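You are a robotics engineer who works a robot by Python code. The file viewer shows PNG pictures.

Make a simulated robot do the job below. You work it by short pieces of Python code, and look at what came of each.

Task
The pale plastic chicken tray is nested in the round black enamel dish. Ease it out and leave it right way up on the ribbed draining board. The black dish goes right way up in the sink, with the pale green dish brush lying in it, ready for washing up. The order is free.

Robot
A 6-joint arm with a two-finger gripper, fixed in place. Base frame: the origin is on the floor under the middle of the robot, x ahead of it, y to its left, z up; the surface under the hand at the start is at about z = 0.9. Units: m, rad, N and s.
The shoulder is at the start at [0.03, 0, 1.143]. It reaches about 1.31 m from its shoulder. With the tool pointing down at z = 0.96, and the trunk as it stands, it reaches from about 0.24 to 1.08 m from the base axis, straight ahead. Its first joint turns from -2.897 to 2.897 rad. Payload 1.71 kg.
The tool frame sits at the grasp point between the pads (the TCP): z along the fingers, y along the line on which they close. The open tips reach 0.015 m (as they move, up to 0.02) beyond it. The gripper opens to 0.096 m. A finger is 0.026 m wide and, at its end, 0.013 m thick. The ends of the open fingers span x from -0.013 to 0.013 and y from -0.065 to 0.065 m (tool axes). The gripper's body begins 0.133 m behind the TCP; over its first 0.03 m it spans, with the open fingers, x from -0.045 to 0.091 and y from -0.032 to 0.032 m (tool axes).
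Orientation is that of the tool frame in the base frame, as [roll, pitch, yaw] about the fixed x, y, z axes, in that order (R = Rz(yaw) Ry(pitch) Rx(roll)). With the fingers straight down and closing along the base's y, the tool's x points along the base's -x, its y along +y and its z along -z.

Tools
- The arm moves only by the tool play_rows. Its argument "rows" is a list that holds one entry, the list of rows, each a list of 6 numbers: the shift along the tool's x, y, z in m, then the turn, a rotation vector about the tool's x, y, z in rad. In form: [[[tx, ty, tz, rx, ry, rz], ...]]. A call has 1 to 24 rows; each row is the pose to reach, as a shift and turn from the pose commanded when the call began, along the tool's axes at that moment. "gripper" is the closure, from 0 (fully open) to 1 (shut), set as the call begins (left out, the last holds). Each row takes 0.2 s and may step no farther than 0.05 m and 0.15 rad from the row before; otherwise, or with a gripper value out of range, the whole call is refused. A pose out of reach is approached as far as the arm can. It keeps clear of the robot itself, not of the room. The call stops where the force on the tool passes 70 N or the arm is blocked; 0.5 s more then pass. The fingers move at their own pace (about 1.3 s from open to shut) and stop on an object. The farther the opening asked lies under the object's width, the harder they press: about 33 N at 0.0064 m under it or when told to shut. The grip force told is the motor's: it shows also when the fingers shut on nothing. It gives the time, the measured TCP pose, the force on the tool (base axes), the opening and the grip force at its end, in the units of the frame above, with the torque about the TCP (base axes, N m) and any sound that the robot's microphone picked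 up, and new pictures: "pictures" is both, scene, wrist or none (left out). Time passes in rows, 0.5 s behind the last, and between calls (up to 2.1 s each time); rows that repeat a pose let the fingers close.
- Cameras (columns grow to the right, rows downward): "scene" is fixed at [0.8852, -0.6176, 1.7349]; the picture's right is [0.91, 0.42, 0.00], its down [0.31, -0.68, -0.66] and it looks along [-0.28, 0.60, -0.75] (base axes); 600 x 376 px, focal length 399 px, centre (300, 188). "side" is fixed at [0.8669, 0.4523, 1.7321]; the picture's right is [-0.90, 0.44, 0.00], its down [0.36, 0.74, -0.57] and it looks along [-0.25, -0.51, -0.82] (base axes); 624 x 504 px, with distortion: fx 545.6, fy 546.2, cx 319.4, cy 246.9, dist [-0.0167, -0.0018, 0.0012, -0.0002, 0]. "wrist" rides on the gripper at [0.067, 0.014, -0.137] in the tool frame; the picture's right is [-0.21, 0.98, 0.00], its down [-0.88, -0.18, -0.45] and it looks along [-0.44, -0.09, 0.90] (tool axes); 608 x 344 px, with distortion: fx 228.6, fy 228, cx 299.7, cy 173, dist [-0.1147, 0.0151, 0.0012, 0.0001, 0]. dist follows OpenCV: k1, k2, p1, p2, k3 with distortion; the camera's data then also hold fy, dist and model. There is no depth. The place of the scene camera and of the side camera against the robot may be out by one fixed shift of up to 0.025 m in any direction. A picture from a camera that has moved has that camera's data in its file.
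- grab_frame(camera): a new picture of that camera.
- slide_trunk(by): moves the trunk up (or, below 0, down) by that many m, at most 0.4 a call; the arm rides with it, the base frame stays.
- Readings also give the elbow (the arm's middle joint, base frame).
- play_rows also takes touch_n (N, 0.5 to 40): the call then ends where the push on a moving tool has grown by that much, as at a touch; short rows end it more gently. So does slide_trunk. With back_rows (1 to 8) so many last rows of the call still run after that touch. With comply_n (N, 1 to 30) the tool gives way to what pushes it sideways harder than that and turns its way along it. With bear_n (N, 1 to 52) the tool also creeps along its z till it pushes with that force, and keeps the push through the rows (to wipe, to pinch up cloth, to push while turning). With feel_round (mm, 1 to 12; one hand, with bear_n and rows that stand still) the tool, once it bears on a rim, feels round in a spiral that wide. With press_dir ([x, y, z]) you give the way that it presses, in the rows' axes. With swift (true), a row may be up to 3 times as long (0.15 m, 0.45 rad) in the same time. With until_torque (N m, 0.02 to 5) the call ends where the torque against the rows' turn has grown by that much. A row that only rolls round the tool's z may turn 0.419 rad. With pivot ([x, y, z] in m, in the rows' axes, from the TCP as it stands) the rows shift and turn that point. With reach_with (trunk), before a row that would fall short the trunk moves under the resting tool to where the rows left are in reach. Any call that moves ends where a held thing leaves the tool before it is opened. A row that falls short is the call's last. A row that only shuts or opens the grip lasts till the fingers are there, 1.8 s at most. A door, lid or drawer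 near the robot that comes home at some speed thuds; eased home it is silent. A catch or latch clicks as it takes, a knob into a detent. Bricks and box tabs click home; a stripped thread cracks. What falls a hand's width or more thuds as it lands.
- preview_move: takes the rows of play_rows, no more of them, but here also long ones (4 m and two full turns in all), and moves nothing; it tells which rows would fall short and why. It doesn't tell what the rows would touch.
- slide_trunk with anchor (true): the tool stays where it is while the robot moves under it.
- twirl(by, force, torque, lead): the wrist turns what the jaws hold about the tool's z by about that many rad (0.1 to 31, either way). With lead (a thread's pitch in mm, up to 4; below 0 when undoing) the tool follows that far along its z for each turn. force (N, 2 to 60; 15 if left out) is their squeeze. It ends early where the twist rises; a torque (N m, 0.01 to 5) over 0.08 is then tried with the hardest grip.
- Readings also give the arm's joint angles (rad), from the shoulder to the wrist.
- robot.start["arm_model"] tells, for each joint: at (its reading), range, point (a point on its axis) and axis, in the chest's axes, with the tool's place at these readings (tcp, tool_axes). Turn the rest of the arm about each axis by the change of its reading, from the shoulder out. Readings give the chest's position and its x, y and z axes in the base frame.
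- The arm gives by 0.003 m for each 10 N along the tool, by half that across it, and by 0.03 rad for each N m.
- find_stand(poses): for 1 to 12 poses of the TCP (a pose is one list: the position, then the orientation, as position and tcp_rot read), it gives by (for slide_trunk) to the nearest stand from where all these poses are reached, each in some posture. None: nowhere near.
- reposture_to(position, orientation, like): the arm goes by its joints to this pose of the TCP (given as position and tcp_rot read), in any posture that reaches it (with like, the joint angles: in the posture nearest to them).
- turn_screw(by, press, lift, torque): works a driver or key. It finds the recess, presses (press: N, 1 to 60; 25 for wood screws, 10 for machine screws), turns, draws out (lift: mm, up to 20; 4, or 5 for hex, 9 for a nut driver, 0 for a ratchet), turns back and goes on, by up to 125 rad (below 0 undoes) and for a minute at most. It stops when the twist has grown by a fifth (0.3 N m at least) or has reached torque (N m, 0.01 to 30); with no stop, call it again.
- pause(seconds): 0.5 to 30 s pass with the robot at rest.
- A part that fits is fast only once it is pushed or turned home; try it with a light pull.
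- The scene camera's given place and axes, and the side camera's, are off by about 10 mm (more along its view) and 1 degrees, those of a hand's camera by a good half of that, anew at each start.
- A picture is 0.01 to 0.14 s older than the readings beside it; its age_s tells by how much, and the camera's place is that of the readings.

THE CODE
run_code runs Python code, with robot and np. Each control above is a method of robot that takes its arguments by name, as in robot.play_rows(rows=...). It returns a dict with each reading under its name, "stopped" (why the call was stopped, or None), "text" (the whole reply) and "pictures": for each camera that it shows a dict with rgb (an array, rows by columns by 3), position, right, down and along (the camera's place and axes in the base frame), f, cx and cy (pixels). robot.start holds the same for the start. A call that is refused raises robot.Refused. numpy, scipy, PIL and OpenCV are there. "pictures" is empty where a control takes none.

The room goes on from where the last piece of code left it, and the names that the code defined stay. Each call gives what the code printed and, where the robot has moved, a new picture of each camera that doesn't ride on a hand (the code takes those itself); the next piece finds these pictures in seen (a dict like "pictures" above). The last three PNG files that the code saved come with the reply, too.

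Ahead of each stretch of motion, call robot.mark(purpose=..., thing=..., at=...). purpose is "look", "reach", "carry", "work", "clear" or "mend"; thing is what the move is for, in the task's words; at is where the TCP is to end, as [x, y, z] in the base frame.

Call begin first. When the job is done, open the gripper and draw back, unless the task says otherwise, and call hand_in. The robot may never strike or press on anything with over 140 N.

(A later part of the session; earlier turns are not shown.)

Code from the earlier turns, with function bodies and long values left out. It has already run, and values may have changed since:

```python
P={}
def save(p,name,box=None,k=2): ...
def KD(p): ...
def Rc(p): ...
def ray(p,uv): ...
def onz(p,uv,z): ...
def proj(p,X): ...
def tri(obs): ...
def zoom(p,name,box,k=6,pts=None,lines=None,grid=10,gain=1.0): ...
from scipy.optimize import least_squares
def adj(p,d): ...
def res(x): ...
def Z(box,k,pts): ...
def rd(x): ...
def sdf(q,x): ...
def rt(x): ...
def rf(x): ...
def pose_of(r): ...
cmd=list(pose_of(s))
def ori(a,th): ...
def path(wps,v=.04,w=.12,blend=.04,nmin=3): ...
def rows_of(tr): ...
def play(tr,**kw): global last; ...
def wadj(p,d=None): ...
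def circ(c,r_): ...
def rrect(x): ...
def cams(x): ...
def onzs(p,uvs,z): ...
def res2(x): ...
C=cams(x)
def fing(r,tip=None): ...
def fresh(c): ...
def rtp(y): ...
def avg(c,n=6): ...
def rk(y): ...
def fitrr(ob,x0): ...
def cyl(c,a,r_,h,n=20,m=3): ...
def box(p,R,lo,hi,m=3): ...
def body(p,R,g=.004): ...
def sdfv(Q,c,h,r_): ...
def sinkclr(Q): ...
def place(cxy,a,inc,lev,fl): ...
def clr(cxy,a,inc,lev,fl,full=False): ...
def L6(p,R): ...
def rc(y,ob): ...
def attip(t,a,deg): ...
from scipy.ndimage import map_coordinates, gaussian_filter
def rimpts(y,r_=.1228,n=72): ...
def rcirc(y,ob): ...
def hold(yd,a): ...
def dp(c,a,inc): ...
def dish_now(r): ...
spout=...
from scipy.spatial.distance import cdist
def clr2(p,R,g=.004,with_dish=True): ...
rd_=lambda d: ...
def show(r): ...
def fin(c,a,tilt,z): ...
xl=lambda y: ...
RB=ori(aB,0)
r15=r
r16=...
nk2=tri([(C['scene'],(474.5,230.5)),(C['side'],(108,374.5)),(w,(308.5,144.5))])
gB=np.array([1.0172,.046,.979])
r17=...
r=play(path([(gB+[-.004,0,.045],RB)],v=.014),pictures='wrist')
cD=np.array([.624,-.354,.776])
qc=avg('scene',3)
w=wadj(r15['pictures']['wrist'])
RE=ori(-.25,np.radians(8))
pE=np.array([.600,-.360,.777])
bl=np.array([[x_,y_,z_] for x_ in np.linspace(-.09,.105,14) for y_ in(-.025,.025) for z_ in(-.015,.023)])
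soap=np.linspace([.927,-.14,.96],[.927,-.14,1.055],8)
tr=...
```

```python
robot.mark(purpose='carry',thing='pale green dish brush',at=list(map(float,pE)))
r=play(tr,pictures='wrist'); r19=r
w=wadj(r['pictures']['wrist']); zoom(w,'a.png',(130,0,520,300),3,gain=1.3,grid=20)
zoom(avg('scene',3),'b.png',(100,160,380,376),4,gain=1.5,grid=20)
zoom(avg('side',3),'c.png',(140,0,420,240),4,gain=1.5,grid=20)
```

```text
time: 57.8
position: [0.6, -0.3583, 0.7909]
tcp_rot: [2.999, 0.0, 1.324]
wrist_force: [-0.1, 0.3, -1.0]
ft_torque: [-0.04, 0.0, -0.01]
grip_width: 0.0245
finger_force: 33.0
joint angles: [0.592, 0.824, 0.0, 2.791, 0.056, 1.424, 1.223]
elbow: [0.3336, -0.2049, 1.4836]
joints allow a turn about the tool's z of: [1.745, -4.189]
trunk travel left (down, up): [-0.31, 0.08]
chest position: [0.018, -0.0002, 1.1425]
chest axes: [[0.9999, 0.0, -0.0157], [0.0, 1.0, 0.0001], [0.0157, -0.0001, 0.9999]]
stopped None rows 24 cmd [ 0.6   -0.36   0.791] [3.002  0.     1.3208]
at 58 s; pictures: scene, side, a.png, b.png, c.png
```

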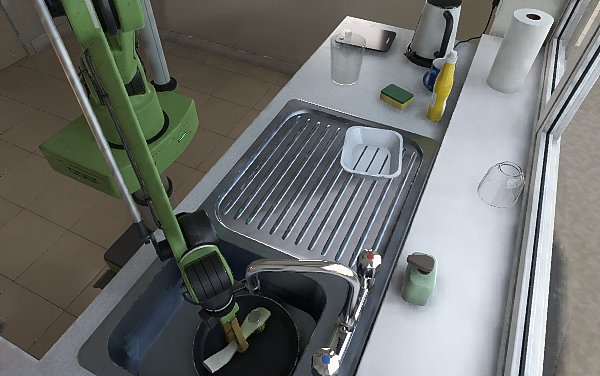

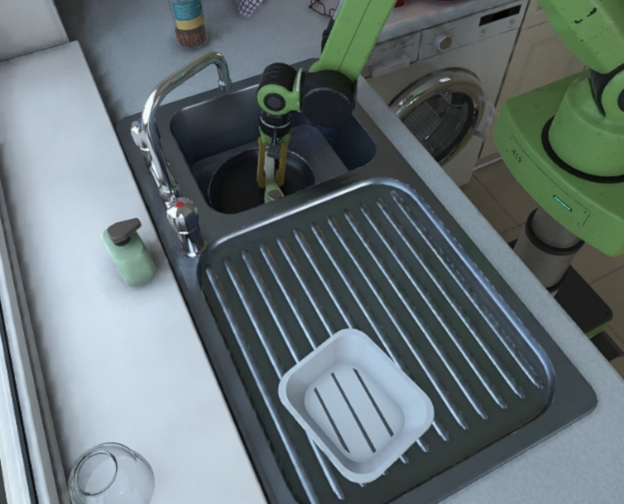

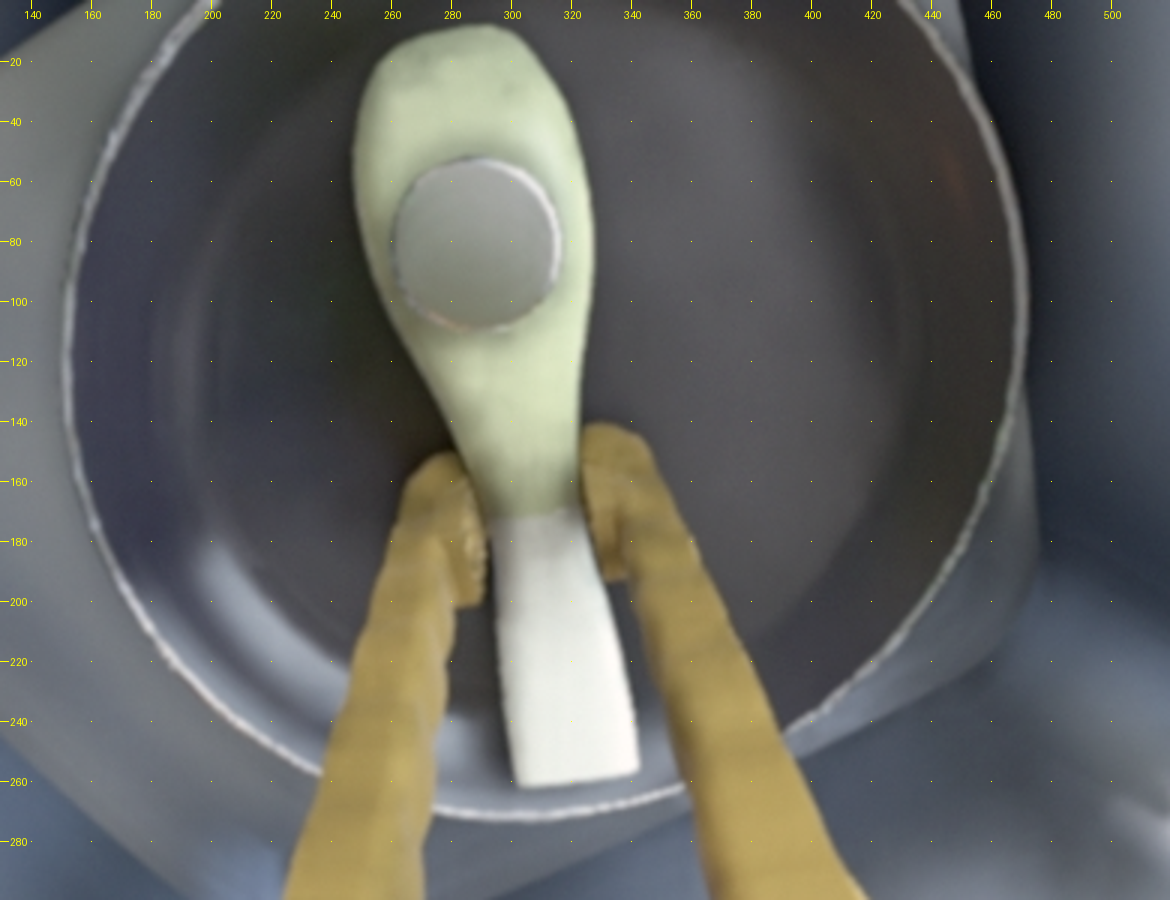

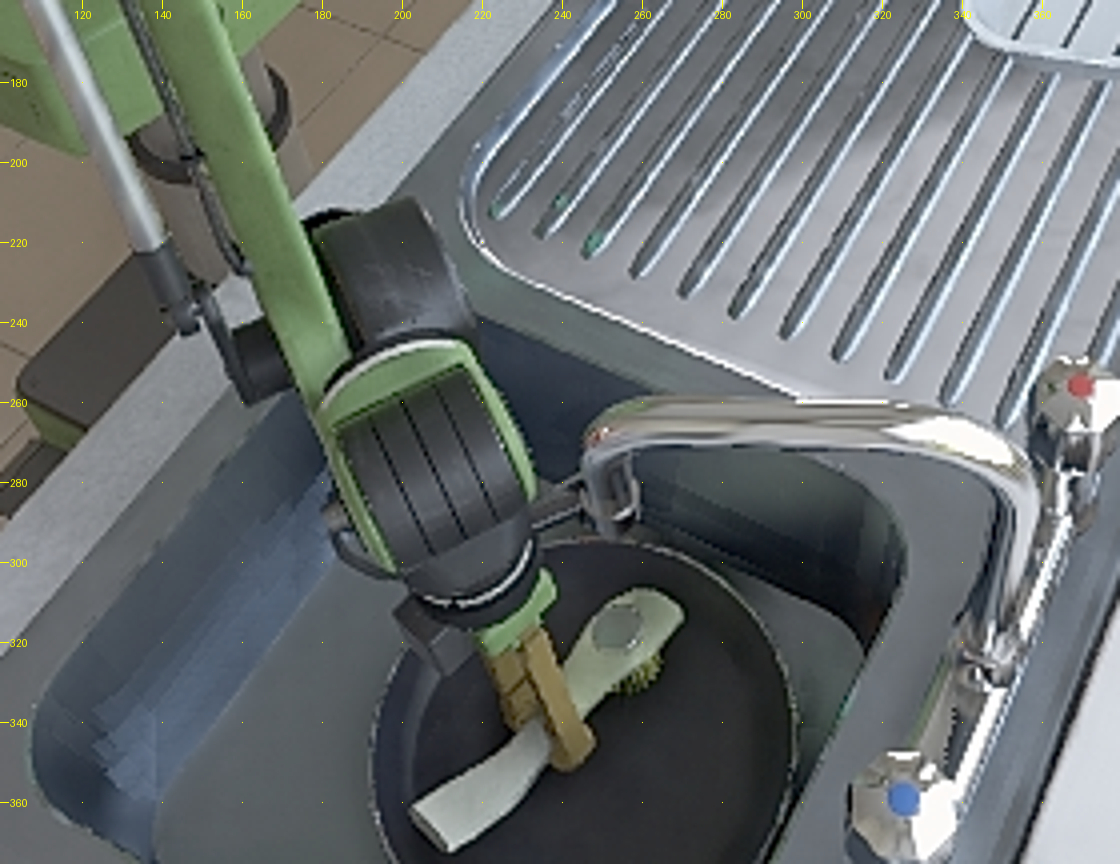

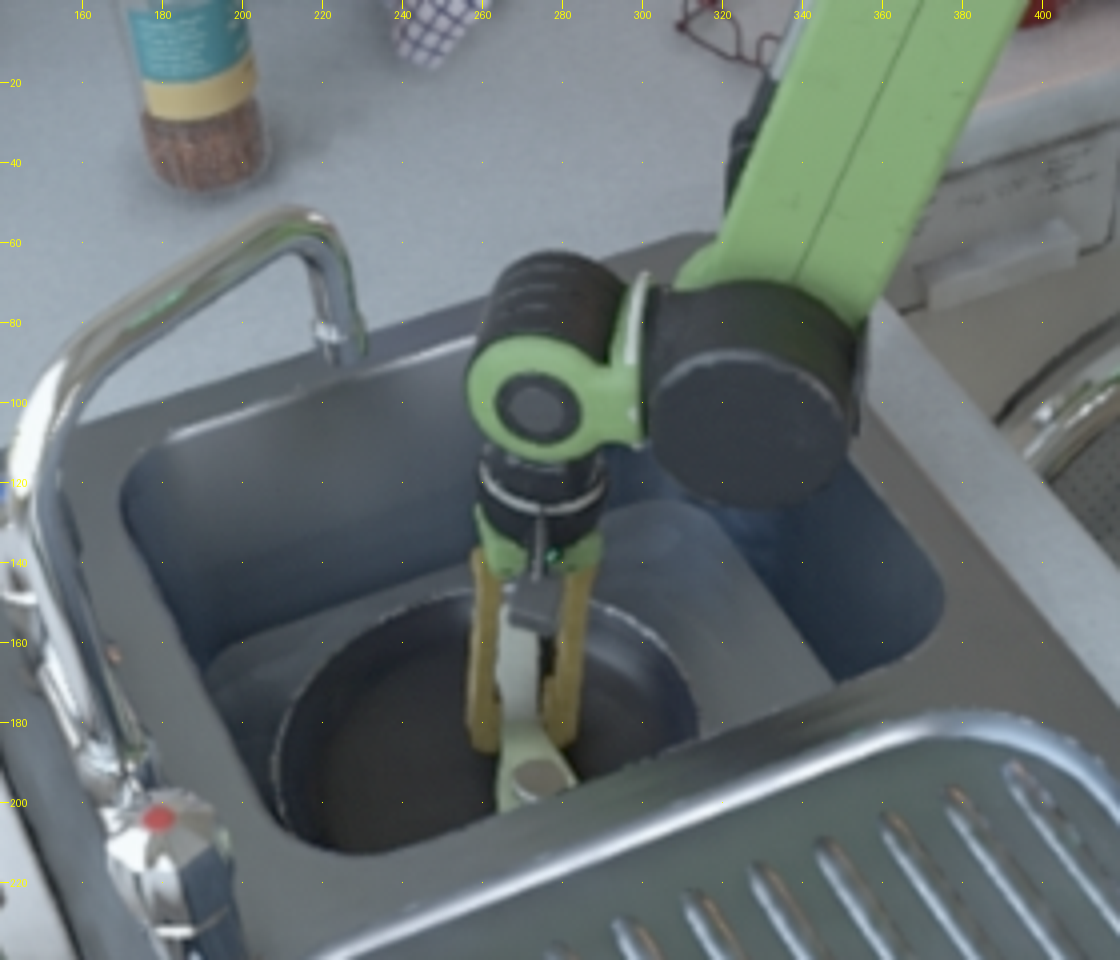

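```python
RE2=ori(-.25,np.radians(6))
r=play(path([(pE+[.002,0,.003],RE2),(pE+[.002,0,-.009],RE2)],v=.005,blend=.002),touch_n=2.5,pictures='wrist'); r20=r
w=wadj(r['pictures']['wrist']); zoom(w,'a.png',(130,0,520,310),3,gain=1.3,grid=20)
```

```text
time: 59.1
position: [0.5998, -0.3593, 0.7878]
tcp_rot: [3.02, 0.003, 1.321]
wrist_force: [-0.2, 0.6, 0.0]
ft_torque: [-0.02, 0.02, -0.03]
grip_width: 0.0245
finger_force: 33.1
joint angles: [0.59, 0.834, 0.0, 2.784, 0.047, 1.442, 1.227]
elbow: [0.3369, -0.2035, 1.479]
joints allow a turn about the tool's z of: [1.745, -4.189]
trunk travel left (down, up): [-0.31, 0.08]
chest position: [0.0181, 0.0, 1.1424]
chest axes: [[0.9999, 0.0, -0.0158], [0.0, 1.0, -0.0001], [0.0158, 0.0001, 0.9999]]
stopped in row 4: the force on the tool changed by as much as was asked; the commanded pose now lies on the row's line, as far along as the tool got
stopped stopped in row 4: the force on the tool changed by as much as was asked; the commanded pose now lies on the row's line, as far along as the tool got rows 7 cmd [ 0.5998 -0.3593  0.7878] [3.02  0.003 1.321]
at 59 s; pictures: scene, side, a.png
```

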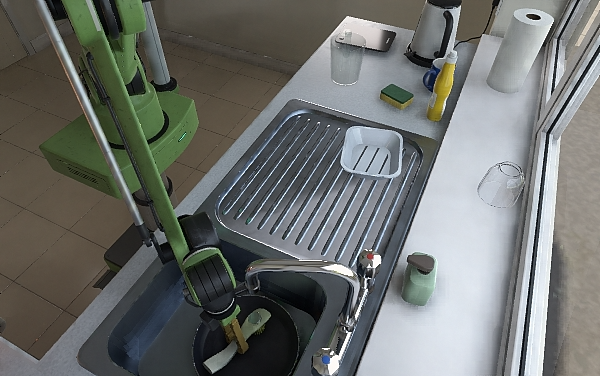

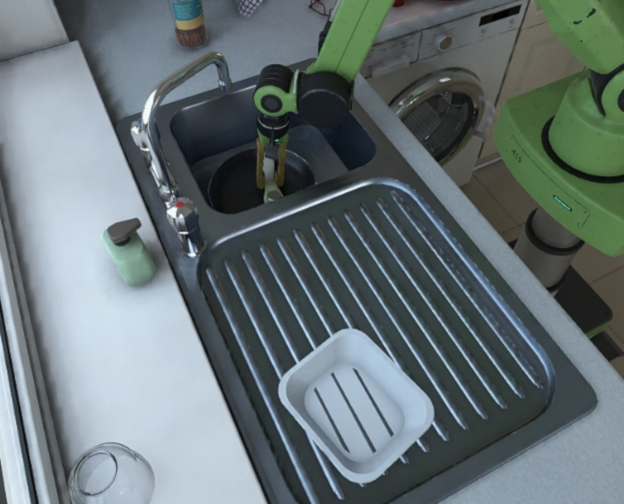

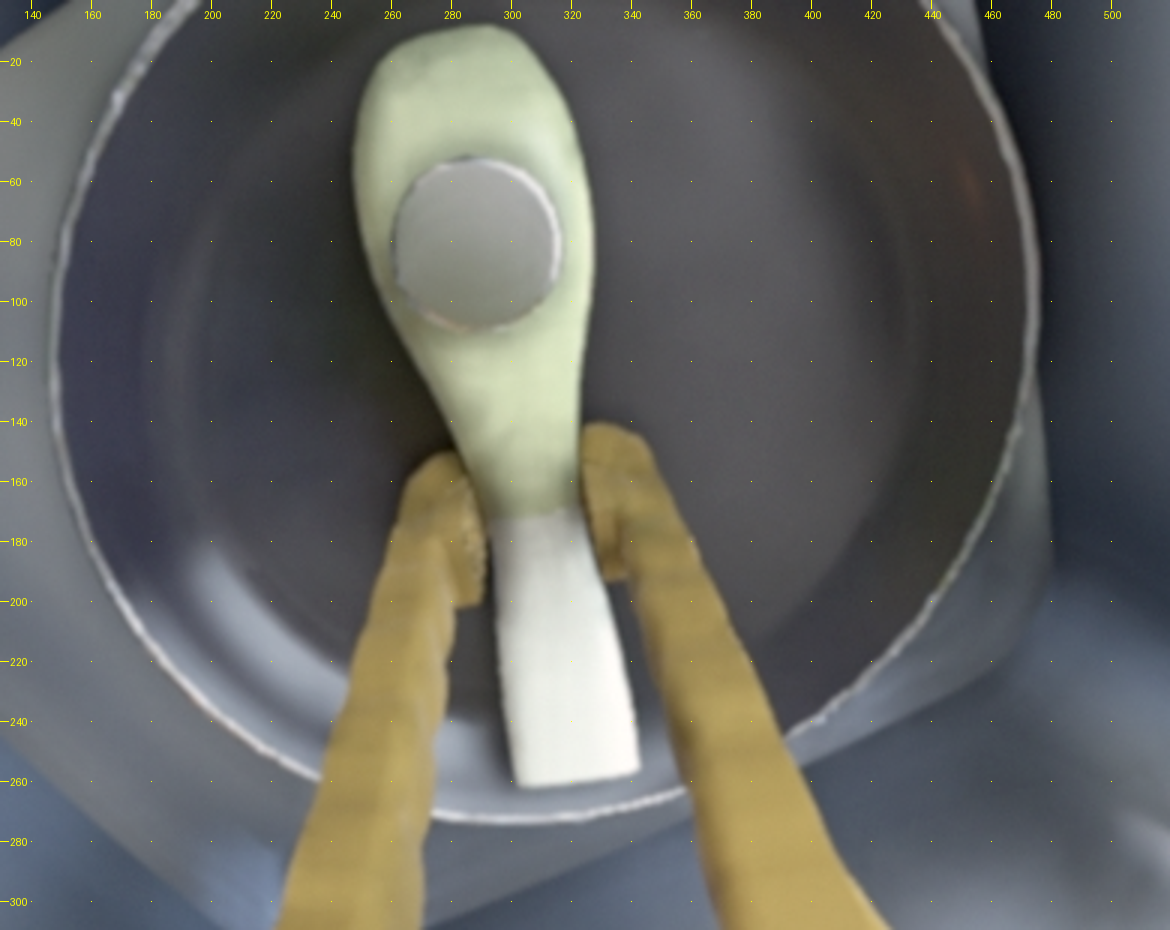

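```python
pts=Z((130,0),3,[(190,5),(118,98),(75,210),(55,350),(68,500),(130,640),(220,730),(310,778),(440,813),(520,819),(600,812),(680,793),(820,720),(920,630),(990,510),(1028,380),(1032,260),(1005,130),(945,20)])
qc=avg('scene',3); qs=avg('side',3)
pc=Z((150,250),6,[(256,610),(275,500),(340,395),(440,310),(540,274),(700,287),(790,345),(860,440),(893,570),(882,660)])
ps=Z((140,0),4,[(273,760),(290,700),(350,635),(440,598),(630,617),(680,670),(698,725)])
for ob in([(w,pts)],[(w,pts),(qc,pc),(qs,ps)],[(qc,pc),(qs,ps)]):
    f=least_squares(lambda y:rcirc(np.r_[y,0,0,.1228],ob),[.623,-.353,.778]);print(f.x,np.std(f.fun))
    f2=least_squares(lambda y:rcirc(np.r_[y,.1228],ob),[.623,-.353,.778,0,0]);print('   ',f2.x,np.std(f2.fun))
# brush points in the tool frame, from the sill pictures
w16=wadj(r16['pictures']['wrist']); w17=wadj(r17['pictures']['wrist']); p17,R17=pose_of(r17); p20,R20=pose_of(r20)
for nme,uv,z in[('tail L',(302.5,261),.983),('tail R',(342.5,256),.985),('tip',(285,8.5),.957)]:
    X=p20+R20.apply(R17.inv().apply(onz(w17,uv,z)-p17)); print(nme,X,np.linalg.norm(X[:2]-[.623,-.353]))
zoom(qc,'b.png',(185,285,305,376),9,gain=1.8,grid=20)
```

```text
[ 0.6187 -0.3536  0.7838] 0.0012112706873297358
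    [ 0.6202 -0.3555  0.7847  0.024   0.0153] 0.0010363970053050824
[ 0.6202 -0.3551  0.7829] 0.002189026504199433
    [ 0.623  -0.3581  0.7845  0.0426  0.0372] 0.001617261794440487
[ 0.6217 -0.3567  0.7812] 0.0015923925562642792
    [ 0.6234 -0.3601  0.7829  0.0556  0.0324] 0.0009590481396472948
tail L [ 0.5586 -0.4363  0.7888] 0.10527856751071654
tail R [ 0.5925 -0.4441  0.7951] 0.09603705722755332
tip [ 0.6353 -0.26    0.767 ] 0.09376962736135937
at 60 s; pictures: b.png
```

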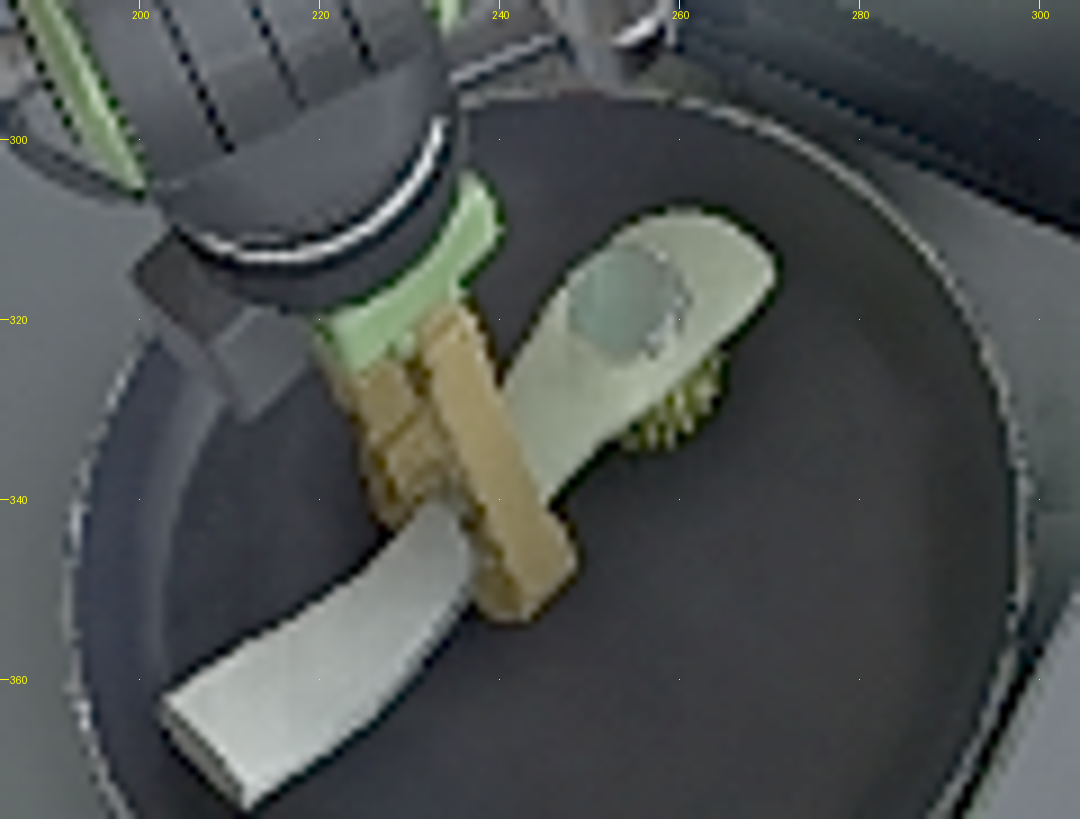

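```python
end=np.array([.49,-.30,1.07])
robot.mark(purpose='clear',thing='pale green dish brush',at=list(map(float,end)))
r=play([tuple(cmd)],gripper=.42,pictures='wrist')
zoom(wadj(r['pictures']['wrist']),'a.png',(130,0,520,310),2.5,gain=1.3,grid=20)
tr=path([(cmd[0]+[-.007,.002,.04],ori(-.25,.19)),([.55,-.35,.90],ori(-.25,.19)),(end,ori(-.25,.1))],v=.035,blend=.015)
print([rd_(clr2(p,R,.096,False))['tap'] for p,R in tr])
if min(min(clr2(p,R,.096,False).values()) for p,R in tr)>.025:
    r=play(tr,gripper=0,pictures='wrist'); save(r['pictures']['wrist'],'b.png')
```

```text
time: 61.2
position: [0.6011, -0.3601, 0.7857]
tcp_rot: [3.033, 0.003, 1.322]
wrist_force: [0.8, 1.0, 0.5]
mean force: [-0.15, -0.14, -0.07]
ft_torque: [0.0, 0.01, 0.02]
grip_width: 0.056
finger_force: 0.1
joint angles: [0.588, 0.838, 0.0, 2.779, 0.044, 1.454, 1.229]
elbow: [0.34, -0.2063, 1.48]
joints allow a turn about the tool's z of: [1.745, -4.189]
trunk travel left (down, up): [-0.31, 0.08]
chest position: [0.0182, -0.0002, 1.1424]
chest axes: [[0.9999, 0.0, -0.0158], [0.0, 1.0, 0.0001], [0.0158, -0.0001, 0.9999]]
stopped None rows 1 cmd [ 0.5998 -0.3593  0.7878] [3.02  0.003 1.321]
[41, 50, 70, 88, 99, 97, 95, 94, 96, 101, 105]
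time: 63.9
position: [0.4924, -0.3039, 1.0702]
tcp_rot: [3.046, -0.002, 1.323]
wrist_force: [-0.1, -0.4, 0.1]
ft_torque: [-0.02, -0.05, -0.02]
grip_width: 0.0959
finger_force: 0.1
joint angles: [0.618, 0.145, 0.0, 2.306, 0.045, 1.471, 1.201]
elbow: [0.0892, -0.0428, 1.6351]
joints allow a turn about the tool's z of: [1.745, -4.189]
trunk travel left (down, up): [-0.31, 0.08]
chest position: [0.0176, 0.0001, 1.1424]
chest axes: [[0.9999, 0.0, -0.0153], [0.0, 1.0, -0.0001], [0.0153, 0.0001, 0.9999]]
stopped None rows 11 cmd [ 0.49 -0.3   1.07] [3.0416 0.     1.3208]
at 64 s; pictures: scene, side, a.png, b.png
```

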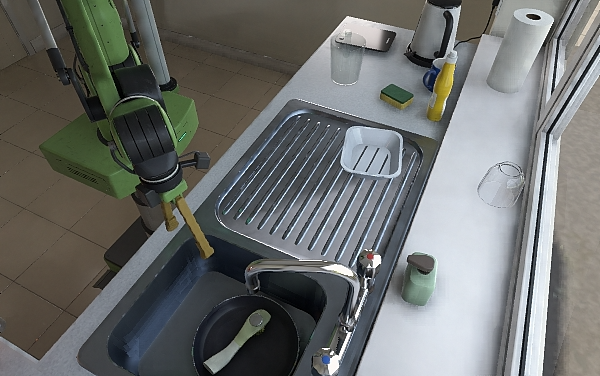

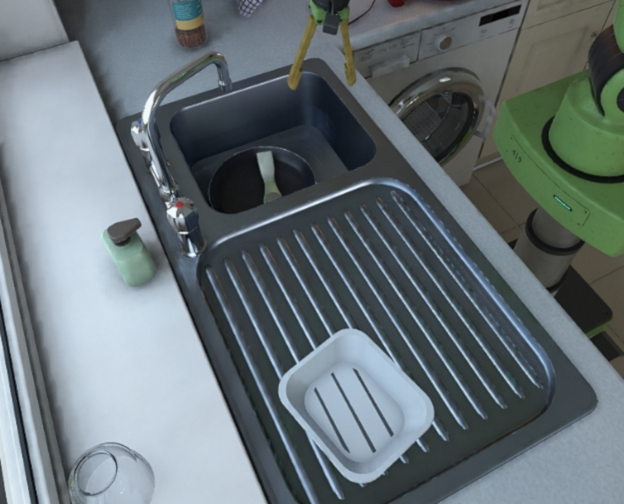

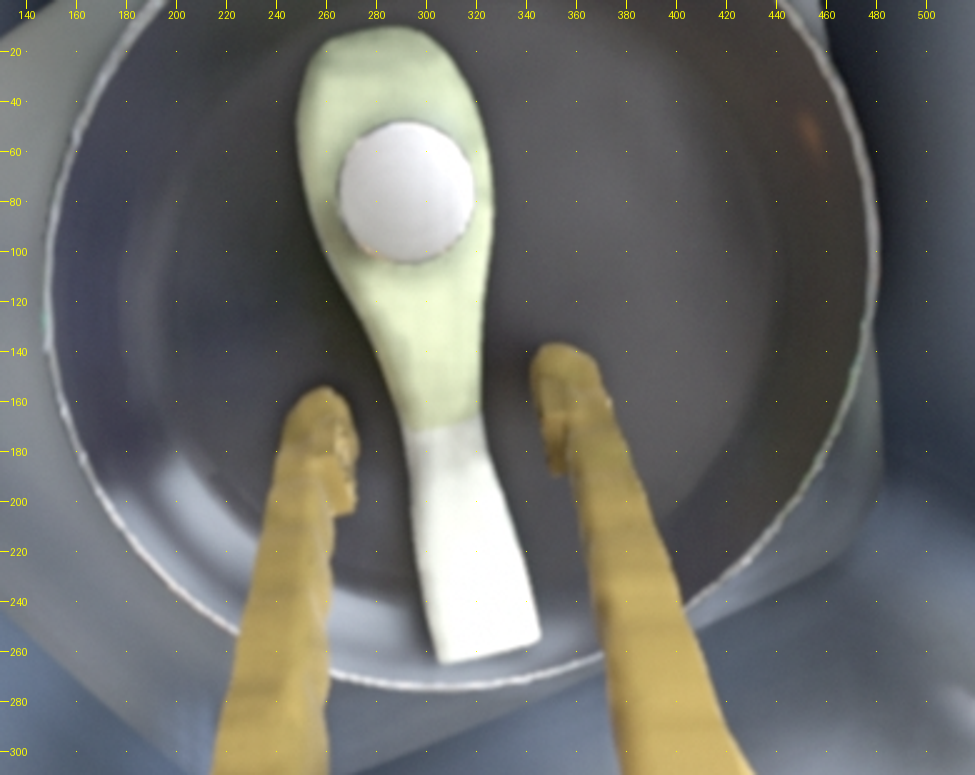

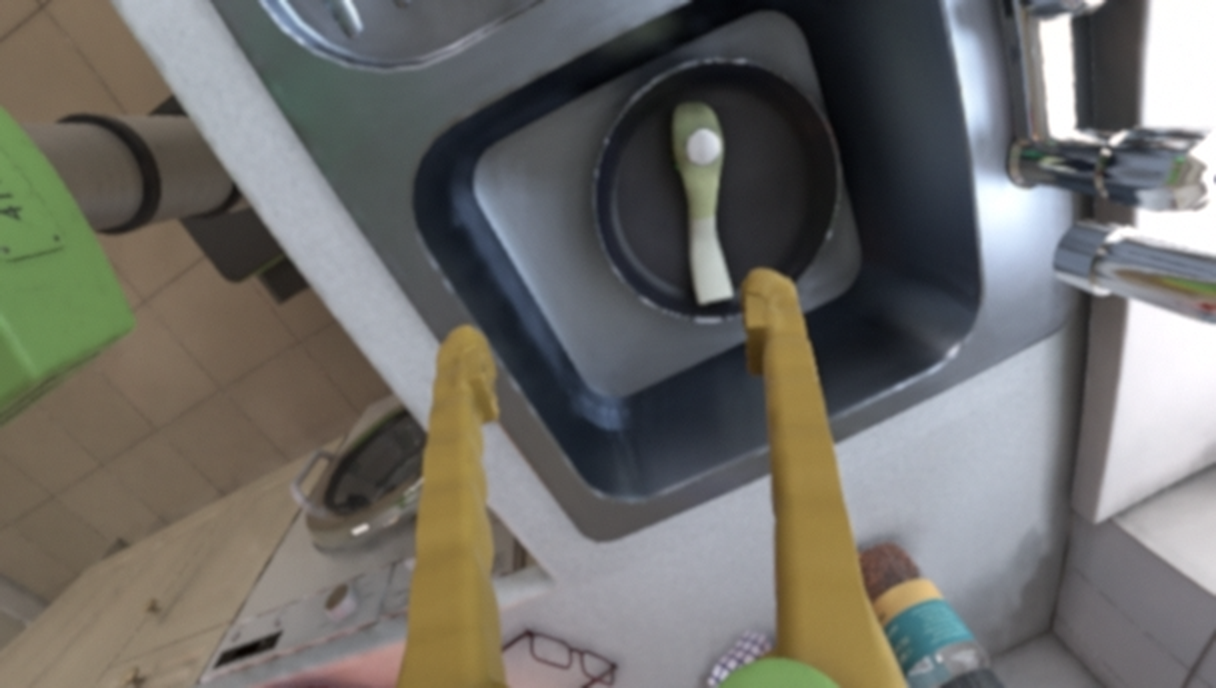

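```python
for c,n in(('scene','a.png'),('side','b.png')):
    q=avg(c,4); d=np.abs(gaussian_filter(q['rgb'].astype(float)-P[c]['rgb'].astype(float),(1,1,0))).max(2)
    save(np.hstack([q['rgb'],np.repeat(np.clip(d*4,0,255).astype(np.uint8)[...,None],3,2)]),n,k=1.3)
zoom(avg('wrist',4),'c.png',(230,0,450,200),5,gain=1.4,grid=0)
```

```text
at 64 s; pictures: a.png, b.png, c.png
```

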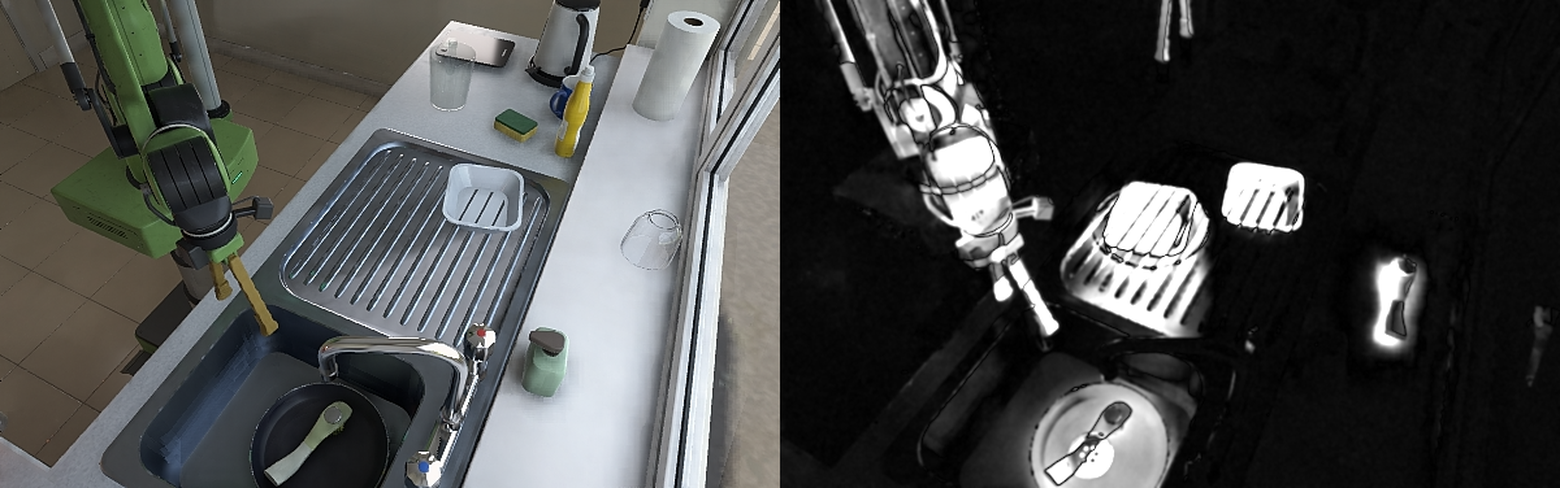

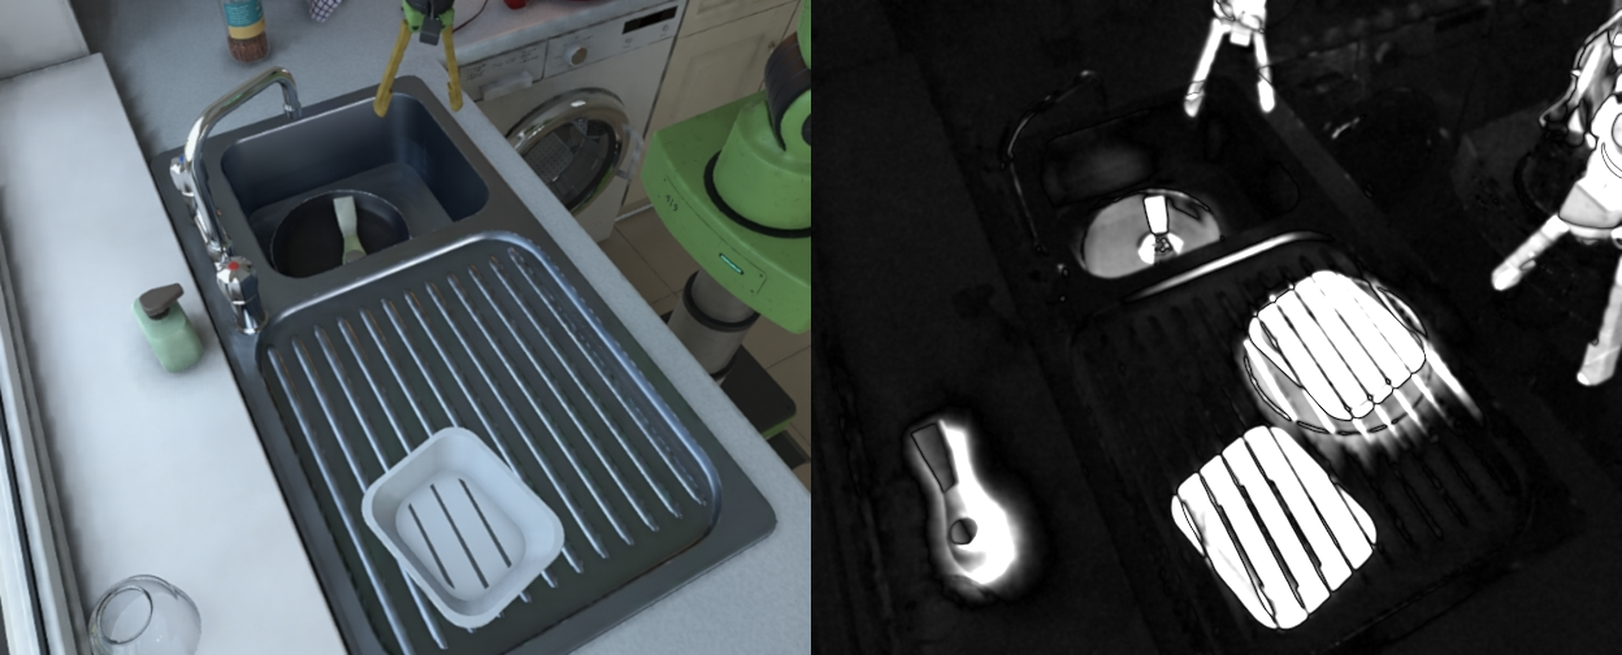

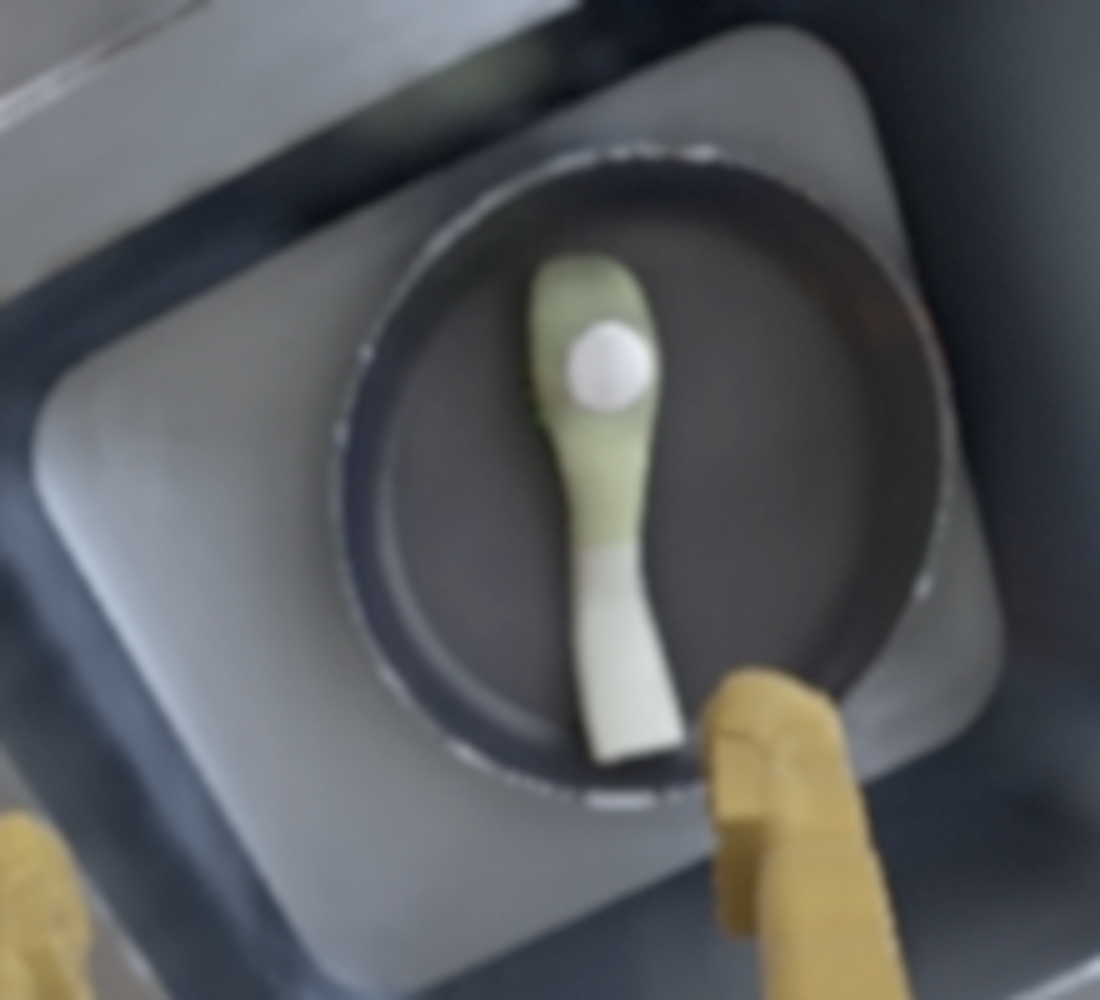

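Request:
hand_in()

```text
Handed in.
```

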